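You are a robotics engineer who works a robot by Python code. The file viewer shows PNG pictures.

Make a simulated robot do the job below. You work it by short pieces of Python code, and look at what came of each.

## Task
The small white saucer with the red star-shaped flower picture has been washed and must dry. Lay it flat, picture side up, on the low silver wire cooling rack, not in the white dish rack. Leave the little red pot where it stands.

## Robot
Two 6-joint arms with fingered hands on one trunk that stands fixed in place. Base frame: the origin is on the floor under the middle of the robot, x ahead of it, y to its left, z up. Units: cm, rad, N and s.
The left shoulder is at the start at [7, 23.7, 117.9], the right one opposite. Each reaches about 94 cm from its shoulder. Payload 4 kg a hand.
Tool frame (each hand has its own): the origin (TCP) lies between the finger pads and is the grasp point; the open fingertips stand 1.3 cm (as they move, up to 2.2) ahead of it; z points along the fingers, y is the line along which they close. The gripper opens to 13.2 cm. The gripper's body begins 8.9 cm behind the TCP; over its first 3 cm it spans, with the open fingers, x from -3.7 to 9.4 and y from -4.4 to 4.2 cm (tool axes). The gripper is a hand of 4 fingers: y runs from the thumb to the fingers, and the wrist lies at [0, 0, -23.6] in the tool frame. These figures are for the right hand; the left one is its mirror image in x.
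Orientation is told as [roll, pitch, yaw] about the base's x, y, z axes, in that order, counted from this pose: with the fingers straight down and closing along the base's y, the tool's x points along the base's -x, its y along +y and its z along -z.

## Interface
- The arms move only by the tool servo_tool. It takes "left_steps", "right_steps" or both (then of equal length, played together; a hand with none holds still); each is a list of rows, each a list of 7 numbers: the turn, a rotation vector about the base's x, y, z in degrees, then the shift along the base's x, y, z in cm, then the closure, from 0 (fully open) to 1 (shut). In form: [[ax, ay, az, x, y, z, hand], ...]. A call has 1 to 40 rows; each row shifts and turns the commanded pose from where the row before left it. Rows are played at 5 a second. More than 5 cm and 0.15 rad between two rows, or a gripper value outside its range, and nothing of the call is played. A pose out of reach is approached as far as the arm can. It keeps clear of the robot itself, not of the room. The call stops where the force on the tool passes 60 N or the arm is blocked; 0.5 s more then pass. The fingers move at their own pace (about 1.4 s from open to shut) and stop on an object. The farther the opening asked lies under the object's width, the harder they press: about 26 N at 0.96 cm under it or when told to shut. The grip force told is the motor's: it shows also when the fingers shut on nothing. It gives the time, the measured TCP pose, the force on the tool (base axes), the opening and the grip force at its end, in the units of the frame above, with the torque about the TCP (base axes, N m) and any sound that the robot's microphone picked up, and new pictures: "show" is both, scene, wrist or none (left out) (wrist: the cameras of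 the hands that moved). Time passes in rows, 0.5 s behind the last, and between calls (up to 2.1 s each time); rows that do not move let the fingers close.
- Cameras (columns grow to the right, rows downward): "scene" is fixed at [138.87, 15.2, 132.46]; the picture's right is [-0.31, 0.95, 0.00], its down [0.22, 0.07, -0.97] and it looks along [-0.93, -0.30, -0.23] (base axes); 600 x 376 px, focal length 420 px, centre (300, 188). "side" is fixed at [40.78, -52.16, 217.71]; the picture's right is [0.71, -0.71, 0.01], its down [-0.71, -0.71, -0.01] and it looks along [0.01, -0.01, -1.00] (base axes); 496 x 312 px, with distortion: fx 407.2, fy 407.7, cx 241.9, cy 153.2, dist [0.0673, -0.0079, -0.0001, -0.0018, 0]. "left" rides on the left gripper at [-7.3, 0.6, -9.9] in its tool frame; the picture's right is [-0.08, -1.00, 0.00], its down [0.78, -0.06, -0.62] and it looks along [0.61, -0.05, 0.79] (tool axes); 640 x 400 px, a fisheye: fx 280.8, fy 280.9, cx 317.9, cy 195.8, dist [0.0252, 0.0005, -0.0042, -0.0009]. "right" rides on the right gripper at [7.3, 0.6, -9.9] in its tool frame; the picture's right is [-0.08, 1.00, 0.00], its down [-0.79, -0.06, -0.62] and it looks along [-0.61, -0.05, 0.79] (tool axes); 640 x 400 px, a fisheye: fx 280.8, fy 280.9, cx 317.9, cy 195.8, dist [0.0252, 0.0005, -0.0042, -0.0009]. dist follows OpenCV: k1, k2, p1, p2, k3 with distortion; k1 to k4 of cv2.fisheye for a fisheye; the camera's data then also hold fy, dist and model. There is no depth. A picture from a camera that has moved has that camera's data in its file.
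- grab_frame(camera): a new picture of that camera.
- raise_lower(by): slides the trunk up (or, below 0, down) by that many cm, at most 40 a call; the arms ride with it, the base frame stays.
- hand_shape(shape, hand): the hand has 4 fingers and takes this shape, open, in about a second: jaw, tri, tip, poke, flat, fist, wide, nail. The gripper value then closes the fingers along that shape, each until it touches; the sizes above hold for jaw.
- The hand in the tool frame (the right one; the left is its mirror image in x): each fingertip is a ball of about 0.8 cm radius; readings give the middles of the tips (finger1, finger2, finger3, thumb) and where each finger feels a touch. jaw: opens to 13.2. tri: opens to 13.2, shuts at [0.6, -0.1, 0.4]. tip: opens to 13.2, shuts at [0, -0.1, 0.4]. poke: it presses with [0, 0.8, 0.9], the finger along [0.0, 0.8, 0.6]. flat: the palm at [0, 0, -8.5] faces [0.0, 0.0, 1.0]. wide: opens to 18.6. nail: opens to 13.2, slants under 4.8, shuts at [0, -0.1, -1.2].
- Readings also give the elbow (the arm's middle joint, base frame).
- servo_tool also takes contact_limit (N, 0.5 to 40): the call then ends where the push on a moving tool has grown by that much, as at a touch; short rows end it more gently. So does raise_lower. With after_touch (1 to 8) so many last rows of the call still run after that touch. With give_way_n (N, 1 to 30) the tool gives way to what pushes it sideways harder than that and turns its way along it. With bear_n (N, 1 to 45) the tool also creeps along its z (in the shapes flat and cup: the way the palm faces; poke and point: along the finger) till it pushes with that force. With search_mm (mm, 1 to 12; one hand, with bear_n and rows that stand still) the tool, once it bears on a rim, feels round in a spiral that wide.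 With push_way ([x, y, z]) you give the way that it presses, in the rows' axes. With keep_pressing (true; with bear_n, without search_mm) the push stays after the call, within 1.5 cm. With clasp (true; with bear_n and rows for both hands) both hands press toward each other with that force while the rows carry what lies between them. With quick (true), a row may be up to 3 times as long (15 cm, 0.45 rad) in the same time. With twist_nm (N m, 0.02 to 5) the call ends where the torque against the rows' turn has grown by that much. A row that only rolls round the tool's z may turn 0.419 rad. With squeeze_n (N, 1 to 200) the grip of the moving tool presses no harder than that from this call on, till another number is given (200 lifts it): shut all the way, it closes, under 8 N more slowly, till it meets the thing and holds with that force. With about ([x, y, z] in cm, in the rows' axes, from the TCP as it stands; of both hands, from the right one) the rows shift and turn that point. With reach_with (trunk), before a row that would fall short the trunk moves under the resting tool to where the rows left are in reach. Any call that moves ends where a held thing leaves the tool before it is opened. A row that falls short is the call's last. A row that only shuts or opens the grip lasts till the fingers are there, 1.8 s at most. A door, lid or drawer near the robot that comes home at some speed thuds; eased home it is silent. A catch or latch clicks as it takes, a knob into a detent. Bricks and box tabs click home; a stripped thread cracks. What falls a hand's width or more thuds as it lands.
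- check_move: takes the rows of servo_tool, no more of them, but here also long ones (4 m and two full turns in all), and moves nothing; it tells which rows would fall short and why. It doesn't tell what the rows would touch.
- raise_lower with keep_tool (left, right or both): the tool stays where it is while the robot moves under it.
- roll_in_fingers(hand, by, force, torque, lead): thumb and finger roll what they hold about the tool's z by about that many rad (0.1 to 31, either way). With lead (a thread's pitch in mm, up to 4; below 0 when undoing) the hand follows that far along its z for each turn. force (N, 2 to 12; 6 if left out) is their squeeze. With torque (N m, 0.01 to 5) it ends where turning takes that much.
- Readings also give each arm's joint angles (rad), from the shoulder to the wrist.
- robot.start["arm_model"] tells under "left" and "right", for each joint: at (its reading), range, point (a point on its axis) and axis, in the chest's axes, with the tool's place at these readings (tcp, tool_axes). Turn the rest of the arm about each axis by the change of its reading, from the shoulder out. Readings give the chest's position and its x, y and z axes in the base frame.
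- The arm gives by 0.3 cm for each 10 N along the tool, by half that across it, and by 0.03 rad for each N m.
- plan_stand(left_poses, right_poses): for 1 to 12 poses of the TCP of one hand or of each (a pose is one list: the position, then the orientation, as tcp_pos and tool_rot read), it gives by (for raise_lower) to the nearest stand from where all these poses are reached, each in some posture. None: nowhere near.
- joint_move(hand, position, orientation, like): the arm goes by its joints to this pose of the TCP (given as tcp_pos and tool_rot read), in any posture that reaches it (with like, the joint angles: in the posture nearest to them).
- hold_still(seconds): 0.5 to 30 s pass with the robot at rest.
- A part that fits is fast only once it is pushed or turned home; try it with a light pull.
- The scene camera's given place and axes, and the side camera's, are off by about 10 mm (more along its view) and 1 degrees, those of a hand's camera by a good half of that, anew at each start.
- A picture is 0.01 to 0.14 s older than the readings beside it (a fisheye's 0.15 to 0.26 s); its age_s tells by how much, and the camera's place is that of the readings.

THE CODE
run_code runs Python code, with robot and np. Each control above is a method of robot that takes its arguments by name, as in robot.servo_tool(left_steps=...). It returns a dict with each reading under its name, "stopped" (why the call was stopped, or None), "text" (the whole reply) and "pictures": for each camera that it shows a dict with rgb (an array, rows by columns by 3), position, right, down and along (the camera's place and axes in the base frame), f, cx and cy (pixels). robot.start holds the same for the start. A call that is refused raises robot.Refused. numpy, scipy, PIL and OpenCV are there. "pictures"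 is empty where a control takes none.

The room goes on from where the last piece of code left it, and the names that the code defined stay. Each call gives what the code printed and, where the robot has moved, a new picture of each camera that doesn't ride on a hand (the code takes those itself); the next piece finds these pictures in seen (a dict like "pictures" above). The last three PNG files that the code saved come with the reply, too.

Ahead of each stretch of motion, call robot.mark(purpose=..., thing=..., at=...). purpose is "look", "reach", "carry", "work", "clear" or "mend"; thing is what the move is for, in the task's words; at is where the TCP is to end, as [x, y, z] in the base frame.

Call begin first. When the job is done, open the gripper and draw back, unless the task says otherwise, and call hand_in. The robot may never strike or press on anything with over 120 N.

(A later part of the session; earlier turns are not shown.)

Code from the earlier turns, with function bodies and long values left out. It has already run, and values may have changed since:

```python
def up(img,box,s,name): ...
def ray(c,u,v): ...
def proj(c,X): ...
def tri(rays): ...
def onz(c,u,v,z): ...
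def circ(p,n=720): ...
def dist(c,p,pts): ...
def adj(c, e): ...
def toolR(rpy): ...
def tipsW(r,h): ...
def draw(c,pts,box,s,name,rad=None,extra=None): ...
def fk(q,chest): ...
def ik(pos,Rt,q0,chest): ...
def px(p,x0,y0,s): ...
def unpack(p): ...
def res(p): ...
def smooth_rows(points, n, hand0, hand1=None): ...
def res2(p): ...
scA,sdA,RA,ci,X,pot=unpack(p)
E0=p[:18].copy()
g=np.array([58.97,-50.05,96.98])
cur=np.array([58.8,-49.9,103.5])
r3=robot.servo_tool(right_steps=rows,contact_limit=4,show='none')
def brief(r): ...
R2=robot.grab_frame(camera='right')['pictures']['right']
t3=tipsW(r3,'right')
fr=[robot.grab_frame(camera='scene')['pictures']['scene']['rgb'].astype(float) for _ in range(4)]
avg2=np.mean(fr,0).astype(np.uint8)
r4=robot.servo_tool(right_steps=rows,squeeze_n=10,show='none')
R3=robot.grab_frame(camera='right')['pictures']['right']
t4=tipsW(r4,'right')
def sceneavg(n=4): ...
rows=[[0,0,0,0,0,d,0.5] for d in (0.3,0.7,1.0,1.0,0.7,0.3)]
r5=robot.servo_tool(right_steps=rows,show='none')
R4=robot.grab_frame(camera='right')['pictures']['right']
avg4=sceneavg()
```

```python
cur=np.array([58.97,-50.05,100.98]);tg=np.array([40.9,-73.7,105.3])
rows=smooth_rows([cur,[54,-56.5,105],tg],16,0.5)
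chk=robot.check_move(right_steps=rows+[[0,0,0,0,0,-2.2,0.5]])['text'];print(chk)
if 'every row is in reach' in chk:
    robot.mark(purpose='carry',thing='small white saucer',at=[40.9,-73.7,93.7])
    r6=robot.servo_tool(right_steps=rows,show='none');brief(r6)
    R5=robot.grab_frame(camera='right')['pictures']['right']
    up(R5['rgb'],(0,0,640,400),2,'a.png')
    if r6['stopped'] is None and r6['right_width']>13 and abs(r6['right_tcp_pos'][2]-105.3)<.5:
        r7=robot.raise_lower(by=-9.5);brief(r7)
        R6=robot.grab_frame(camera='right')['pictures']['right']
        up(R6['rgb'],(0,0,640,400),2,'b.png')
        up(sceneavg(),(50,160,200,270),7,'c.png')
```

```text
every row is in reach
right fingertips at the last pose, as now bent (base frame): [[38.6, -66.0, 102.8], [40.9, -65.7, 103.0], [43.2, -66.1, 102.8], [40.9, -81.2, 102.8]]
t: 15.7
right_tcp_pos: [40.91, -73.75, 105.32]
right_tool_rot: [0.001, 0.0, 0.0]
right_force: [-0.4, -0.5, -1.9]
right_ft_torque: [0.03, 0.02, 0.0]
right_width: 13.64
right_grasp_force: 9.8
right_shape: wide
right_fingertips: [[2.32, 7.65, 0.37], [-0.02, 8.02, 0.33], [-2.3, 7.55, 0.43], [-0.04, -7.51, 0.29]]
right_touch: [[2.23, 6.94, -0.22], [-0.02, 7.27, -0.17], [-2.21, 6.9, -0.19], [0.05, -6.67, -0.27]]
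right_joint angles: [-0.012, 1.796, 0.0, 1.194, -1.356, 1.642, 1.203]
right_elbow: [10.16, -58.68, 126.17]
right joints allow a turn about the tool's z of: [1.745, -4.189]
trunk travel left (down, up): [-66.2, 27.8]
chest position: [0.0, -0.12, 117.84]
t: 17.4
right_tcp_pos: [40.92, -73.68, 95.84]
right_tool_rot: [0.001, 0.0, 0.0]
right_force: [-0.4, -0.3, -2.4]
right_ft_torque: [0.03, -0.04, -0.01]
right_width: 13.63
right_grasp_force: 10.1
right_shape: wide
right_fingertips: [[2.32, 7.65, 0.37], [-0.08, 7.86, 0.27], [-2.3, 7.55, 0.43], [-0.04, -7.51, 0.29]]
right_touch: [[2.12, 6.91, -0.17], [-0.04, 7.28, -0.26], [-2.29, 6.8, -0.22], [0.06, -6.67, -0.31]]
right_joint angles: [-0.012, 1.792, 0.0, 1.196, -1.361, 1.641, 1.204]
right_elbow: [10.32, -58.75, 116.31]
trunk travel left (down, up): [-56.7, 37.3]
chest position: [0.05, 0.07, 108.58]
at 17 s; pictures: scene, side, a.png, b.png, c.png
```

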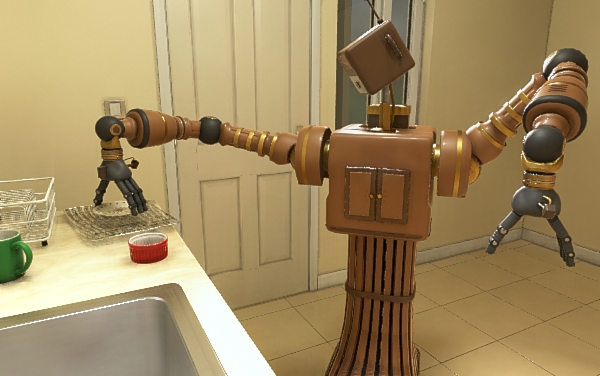

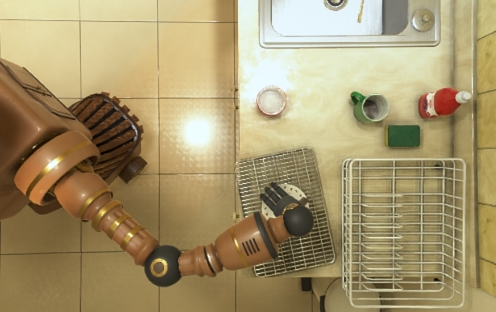

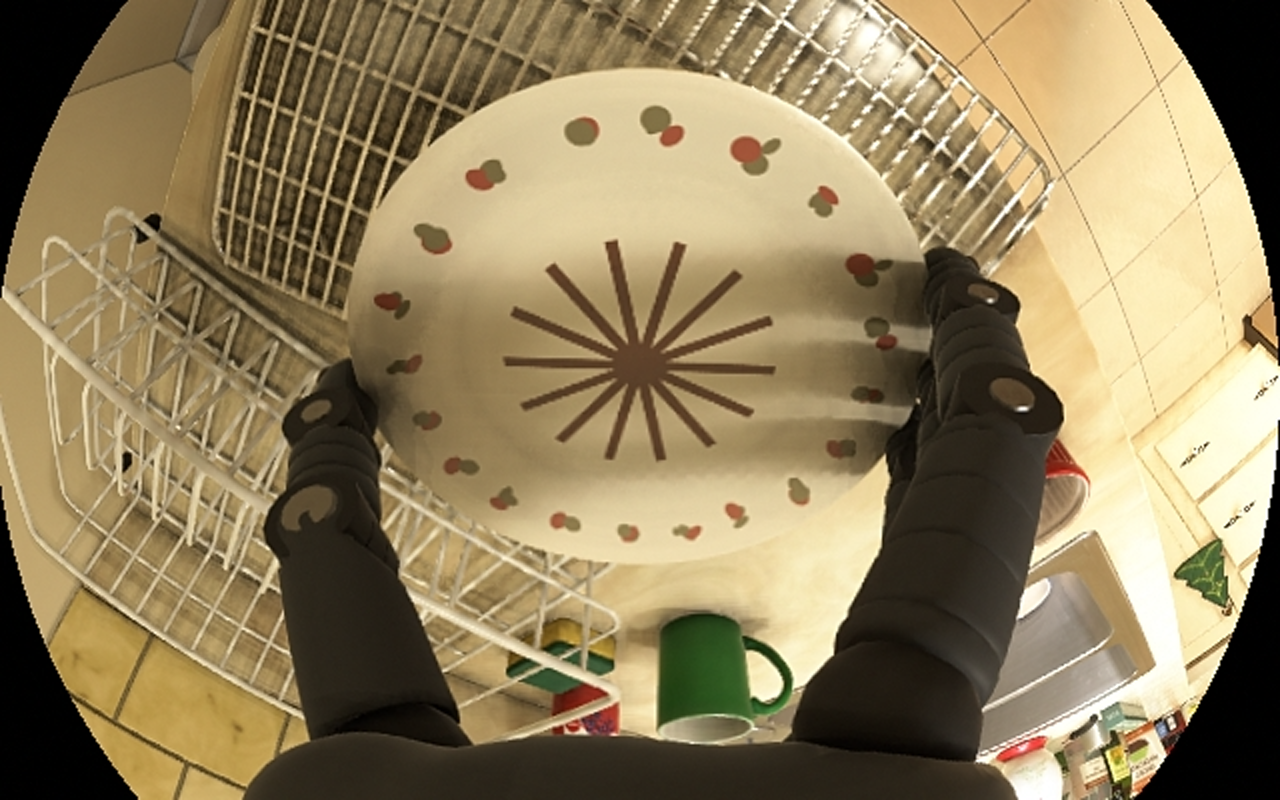

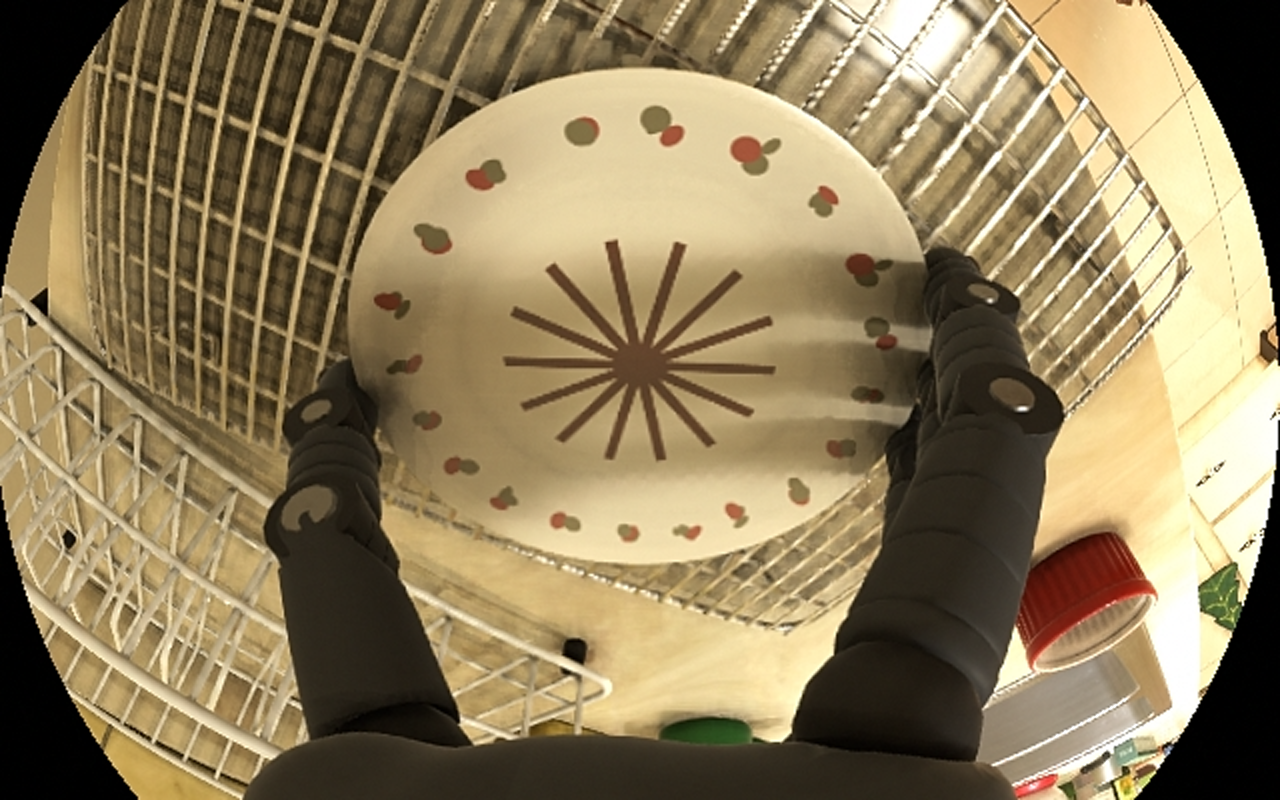

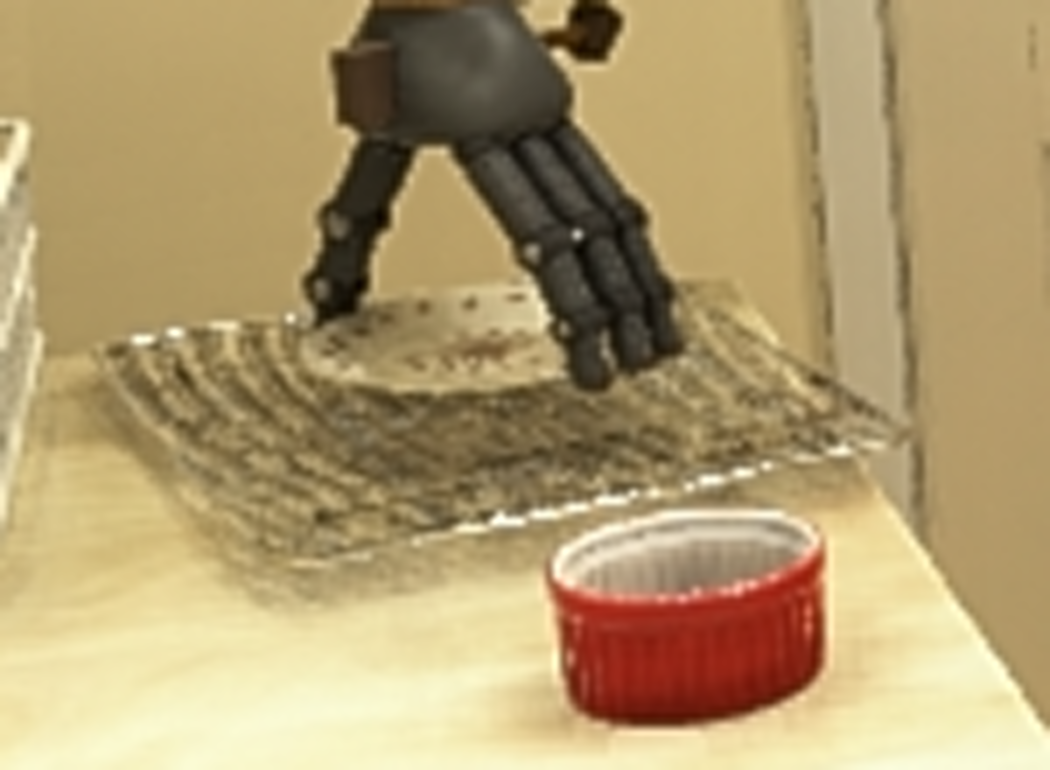

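```python
rows=[[0,0,0,0,0,-d,0.5] for d in [0.4,0.4,0.35,0.25]+[0.15]*10]
chk=robot.check_move(right_steps=rows)['text'];print(chk)
r8=robot.servo_tool(right_steps=rows,contact_limit=2.5,show='none');brief(r8);print(r8['stopped'])
R7=robot.grab_frame(camera='right')['pictures']['right']
up(R7['rgb'],(0,0,640,400),2,'b.png')
up(sceneavg(),(50,160,200,270),7,'c.png')
```

```text
every row is in reach
right fingertips at the last pose, as now bent (base frame): [[38.6, -66.1, 92.5], [40.9, -65.8, 92.6], [43.2, -66.1, 92.5], [40.9, -81.2, 92.6]]
t: 19.1
right_tcp_pos: [40.96, -73.69, 94.4]
right_tool_rot: [-0.001, 0.0, 0.0]
right_force: [-0.7, 0.5, -0.5]
right_ft_torque: [-0.04, -0.03, 0.0]
right_width: 13.64
right_grasp_force: 9.9
right_shape: wide
right_fingertips: [[2.32, 7.65, 0.37], [-0.08, 7.86, 0.27], [-2.3, 7.55, 0.43], [-0.04, -7.51, 0.29]]
right_touch: [[2.19, 6.81, -0.22], [0.04, 7.26, -0.22], [-2.2, 6.89, -0.08], [0.12, -6.8, -0.22]]
right_joint angles: [0.005, 1.754, 0.0, 1.21, -1.401, 1.639, 1.215]
right_elbow: [10.36, -59.01, 115.29]
right joints allow a turn about the tool's z of: [1.745, -4.189]
trunk travel left (down, up): [-56.9, 37.1]
chest position: [0.07, 0.07, 108.57]
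stopped in row 6 (right hand): the force on the tool changed by as much as was asked; the commanded pose now lies on the row's line, as far along as the tool got
stopped in row 6 (right hand): the force on the tool changed by as much as was asked; the commanded pose now lies on the row's line, as far along as the tool got
at 19 s; pictures: scene, side, b.png, c.png
```

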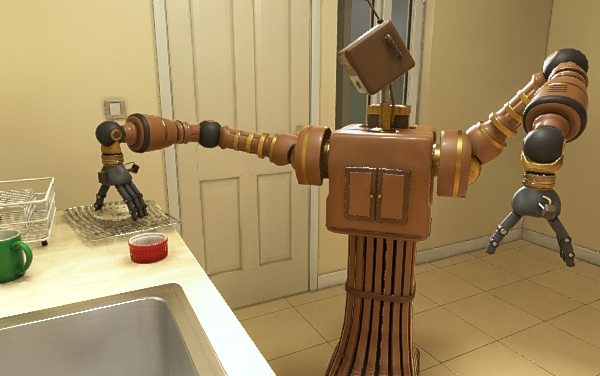

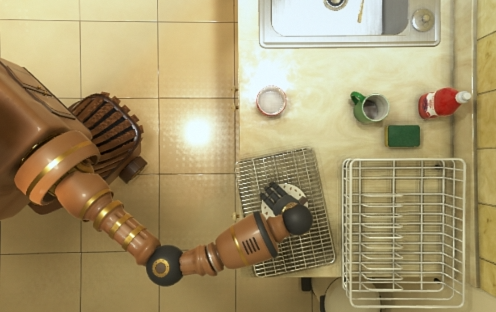

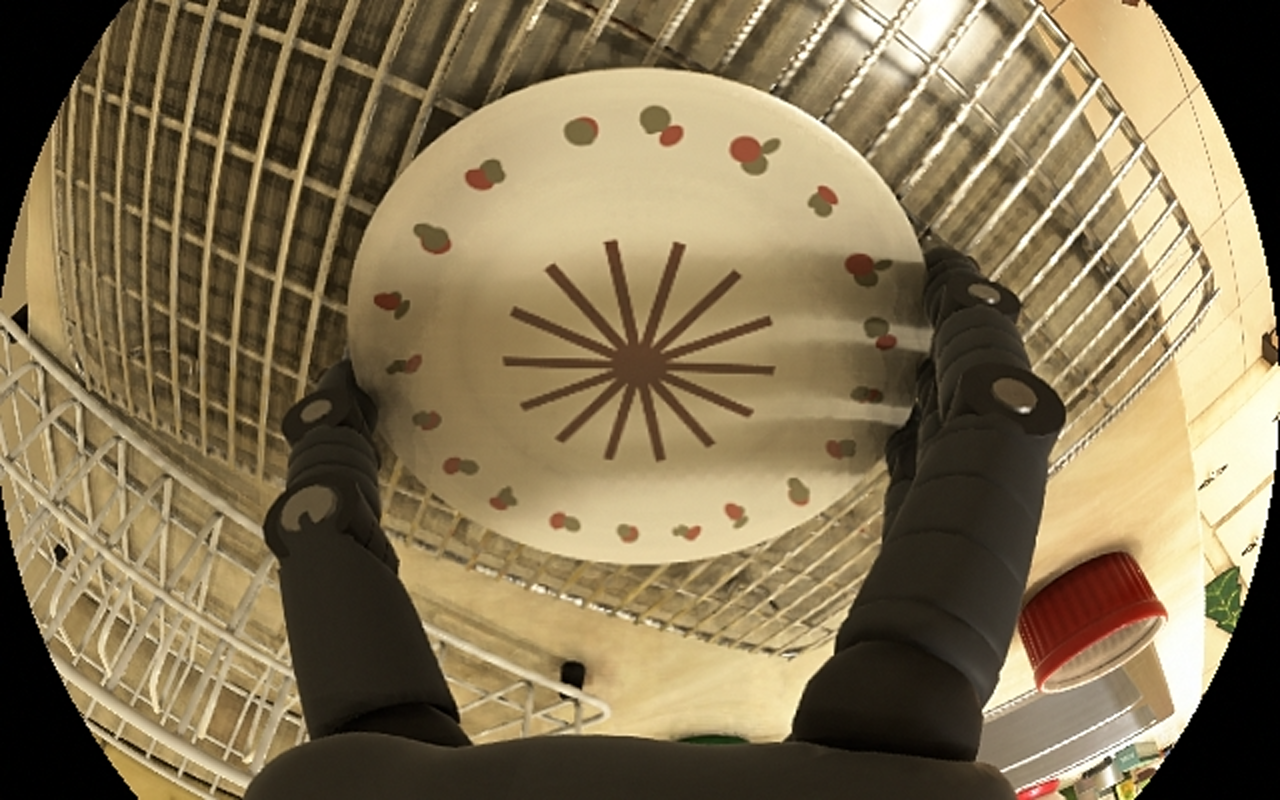

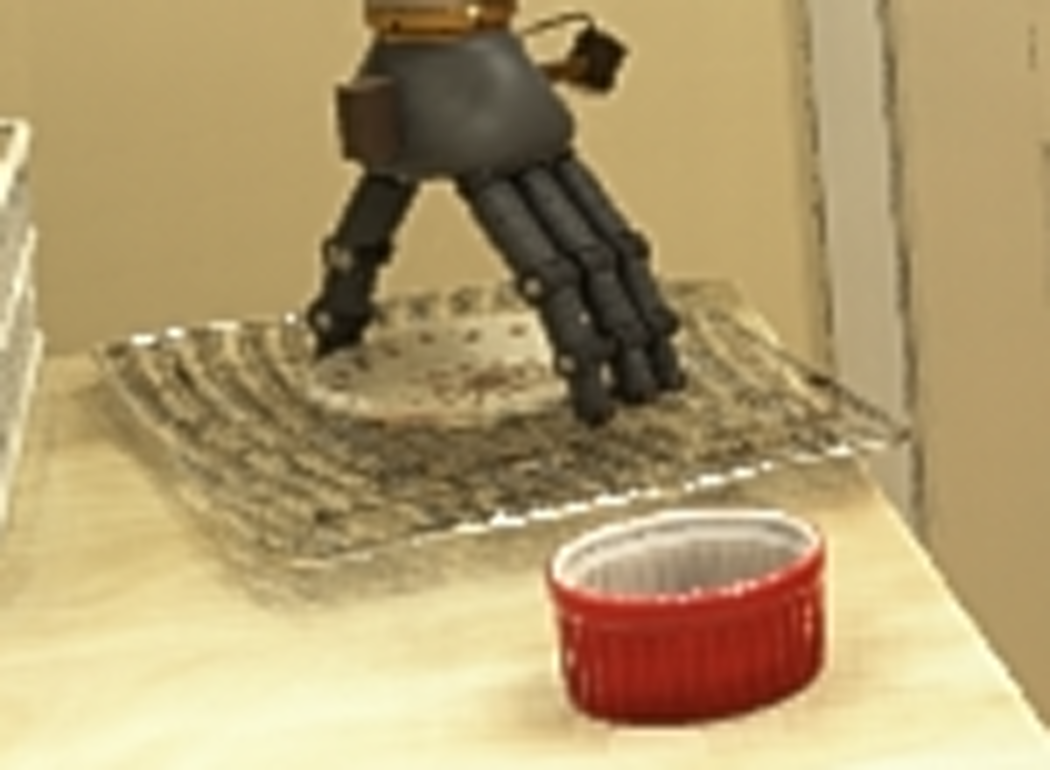

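```python
r9=robot.hold_still(seconds=0.6);print([ (k,v) for k,v in r9.items() if k.startswith('right') and ('force' in k or 'pos' in k)])
```

```text
[('right_tcp_pos', [40.97, -73.7, 94.39]), ('right_force', [0.2, -0.6, -1.0]), ('right_mean force', [-0.12, -0.03, -0.79]), ('right_grasp_force', 9.6)]
at 20 s; pictures: scene, side
```

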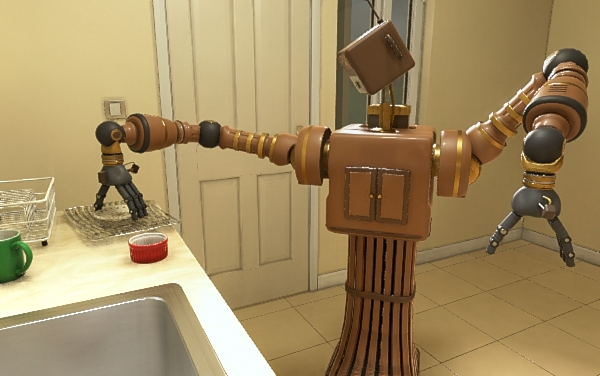

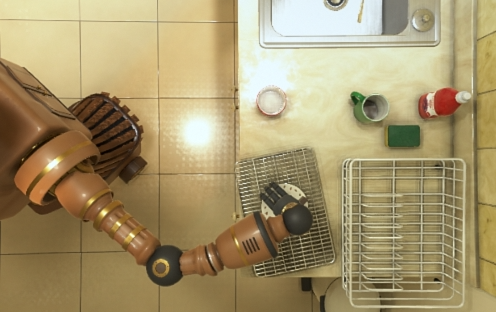

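```python
cur=np.array([40.96,-73.7,94.3]);end=np.array([38,-64,111.])
open_rows=[[0,0,0,0,0,-0.1,0.5]]+[[0,0,0,0,0,0,h] for h in (0.3,0.26,0.22,0.17,0.12,0.08,0.08)]
back=smooth_rows([cur,cur+[0,0,7],cur+[0,0,14],end],10,0.08,0.0)
chk=robot.check_move(right_steps=open_rows+back)['text'];print(chk)
robot.mark(purpose='clear',thing='small white saucer',at=end.tolist())
r10=robot.servo_tool(right_steps=open_rows,show='none');brief(r10)
R8=robot.grab_frame(camera='right')['pictures']['right']
up(R8['rgb'],(0,0,640,400),2,'a.png')
if 'every row is in reach' in chk and r10['right_width']>16.3 and not any(x is not None for x in (r10.get('right_touch') or [])):
    r11=robot.servo_tool(right_steps=back,show='none');brief(r11)
    R9=robot.grab_frame(camera='right')['pictures']['right']
    up(R9['rgb'],(0,0,640,400),2,'b.png')
    avgE=sceneavg();up(avgE,(50,160,200,270),7,'c.png')
```

```text
every row is in reach
right fingertips at the last pose, as now bent (base frame): [[35.6, -56.3, 110.6], [37.9, -56.0, 110.8], [40.2, -56.3, 110.6], [37.9, -71.4, 110.7]]
t: 22.3
right_tcp_pos: [40.89, -73.76, 94.3]
right_tool_rot: [0.001, 0.0, 0.0]
right_force: [0.3, -0.8, 0.6]
right_mean force: [0.06, -0.09, 0.03]
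right_ft_torque: [0.0, 0.02, -0.02]
right_width: 17.14
right_grasp_force: 0.1
right_shape: wide
right_fingertips: [[2.33, 9.38, -0.83], [0.0, 9.31, -0.78], [-2.26, 9.24, -0.73], [0.01, -9.52, -0.97]]
right_joint angles: [0.009, 1.749, 0.0, 1.211, -1.407, 1.642, 1.215]
right_elbow: [10.03, -59.02, 115.2]
right joints allow a turn about the tool's z of: [1.745, -4.189]
trunk travel left (down, up): [-56.9, 37.1]
chest position: [0.07, 0.08, 108.57]
t: 24.8
right_tcp_pos: [38.0, -63.97, 111.05]
right_tool_rot: [-0.001, 0.0, 0.0]
right_force: [0.4, -0.3, 0.2]
right_ft_torque: [0.01, -0.02, 0.0]
right_width: 18.47
right_grasp_force: 0.0
right_shape: wide
right_fingertips: [[2.32, 10.13, -1.25], [0.03, 10.1, -1.16], [-2.35, 9.99, -1.03], [-0.03, -10.21, -1.56]]
right_joint angles: [0.255, 1.979, 0.0, 1.426, -1.203, 1.88, 1.429]
right_elbow: [6.25, -56.63, 123.4]
right joints allow a turn about the tool's z of: [1.571, -4.363]
trunk travel left (down, up): [-56.9, 37.1]
chest position: [0.07, 0.07, 108.57]
at 25 s; pictures: scene, side, a.png, b.png, c.png
```

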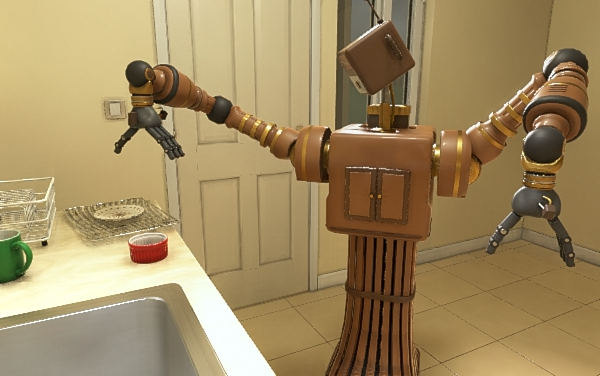

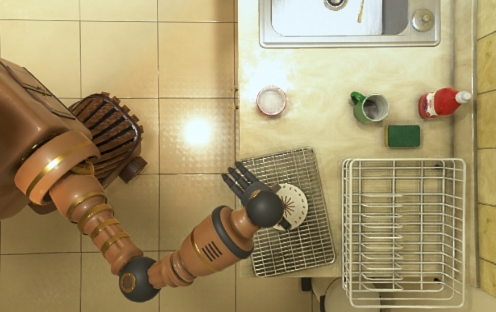

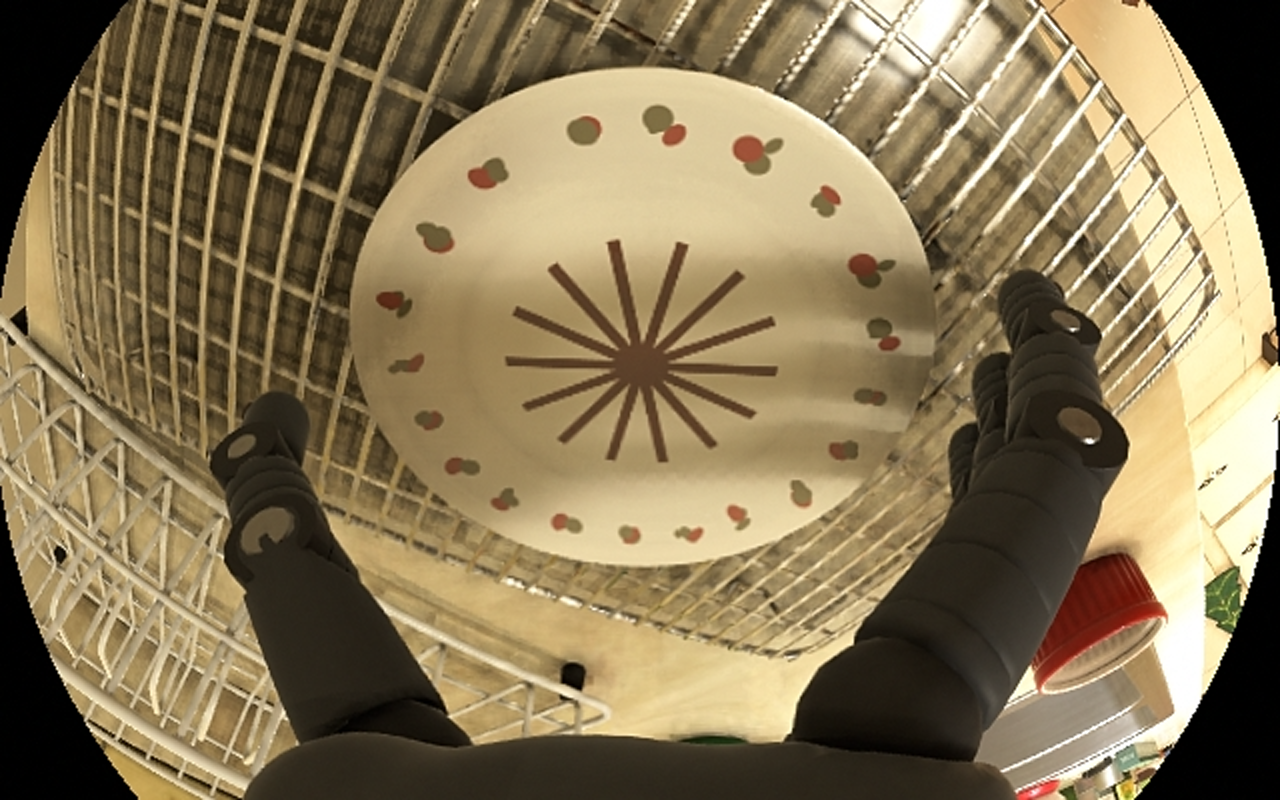

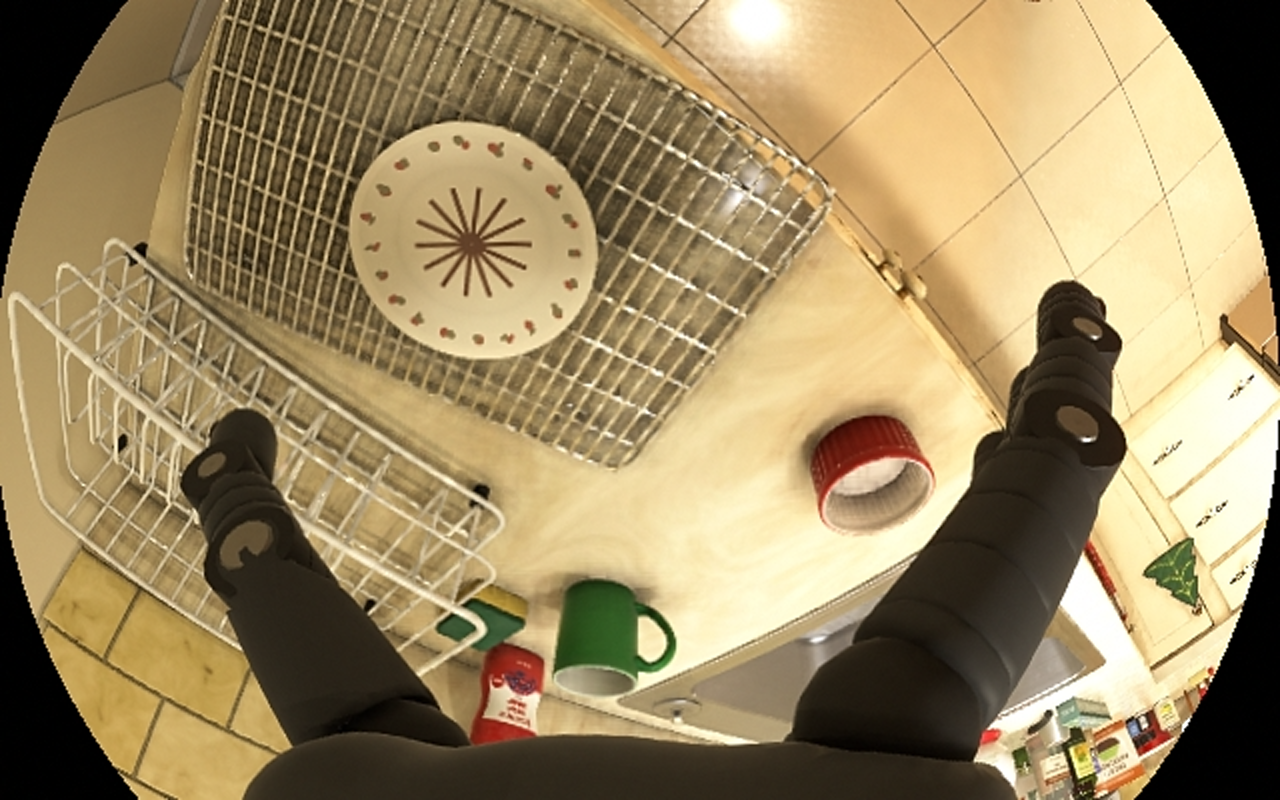

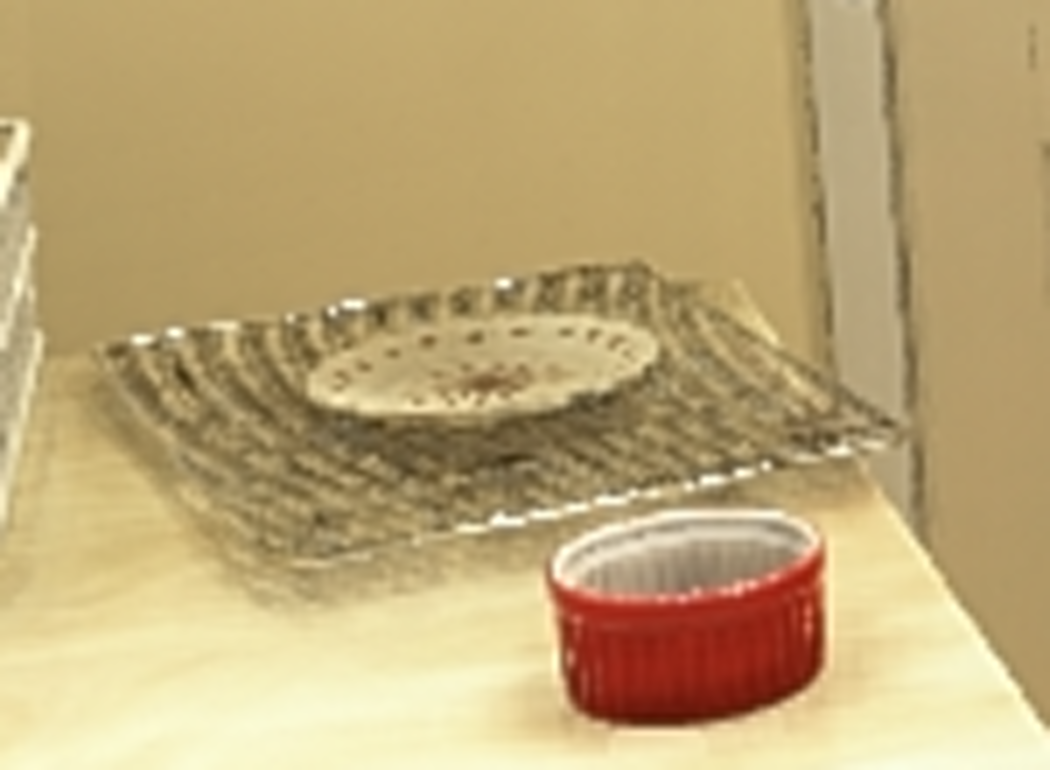

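Request:
hand_in()

```text
Handed in.
```

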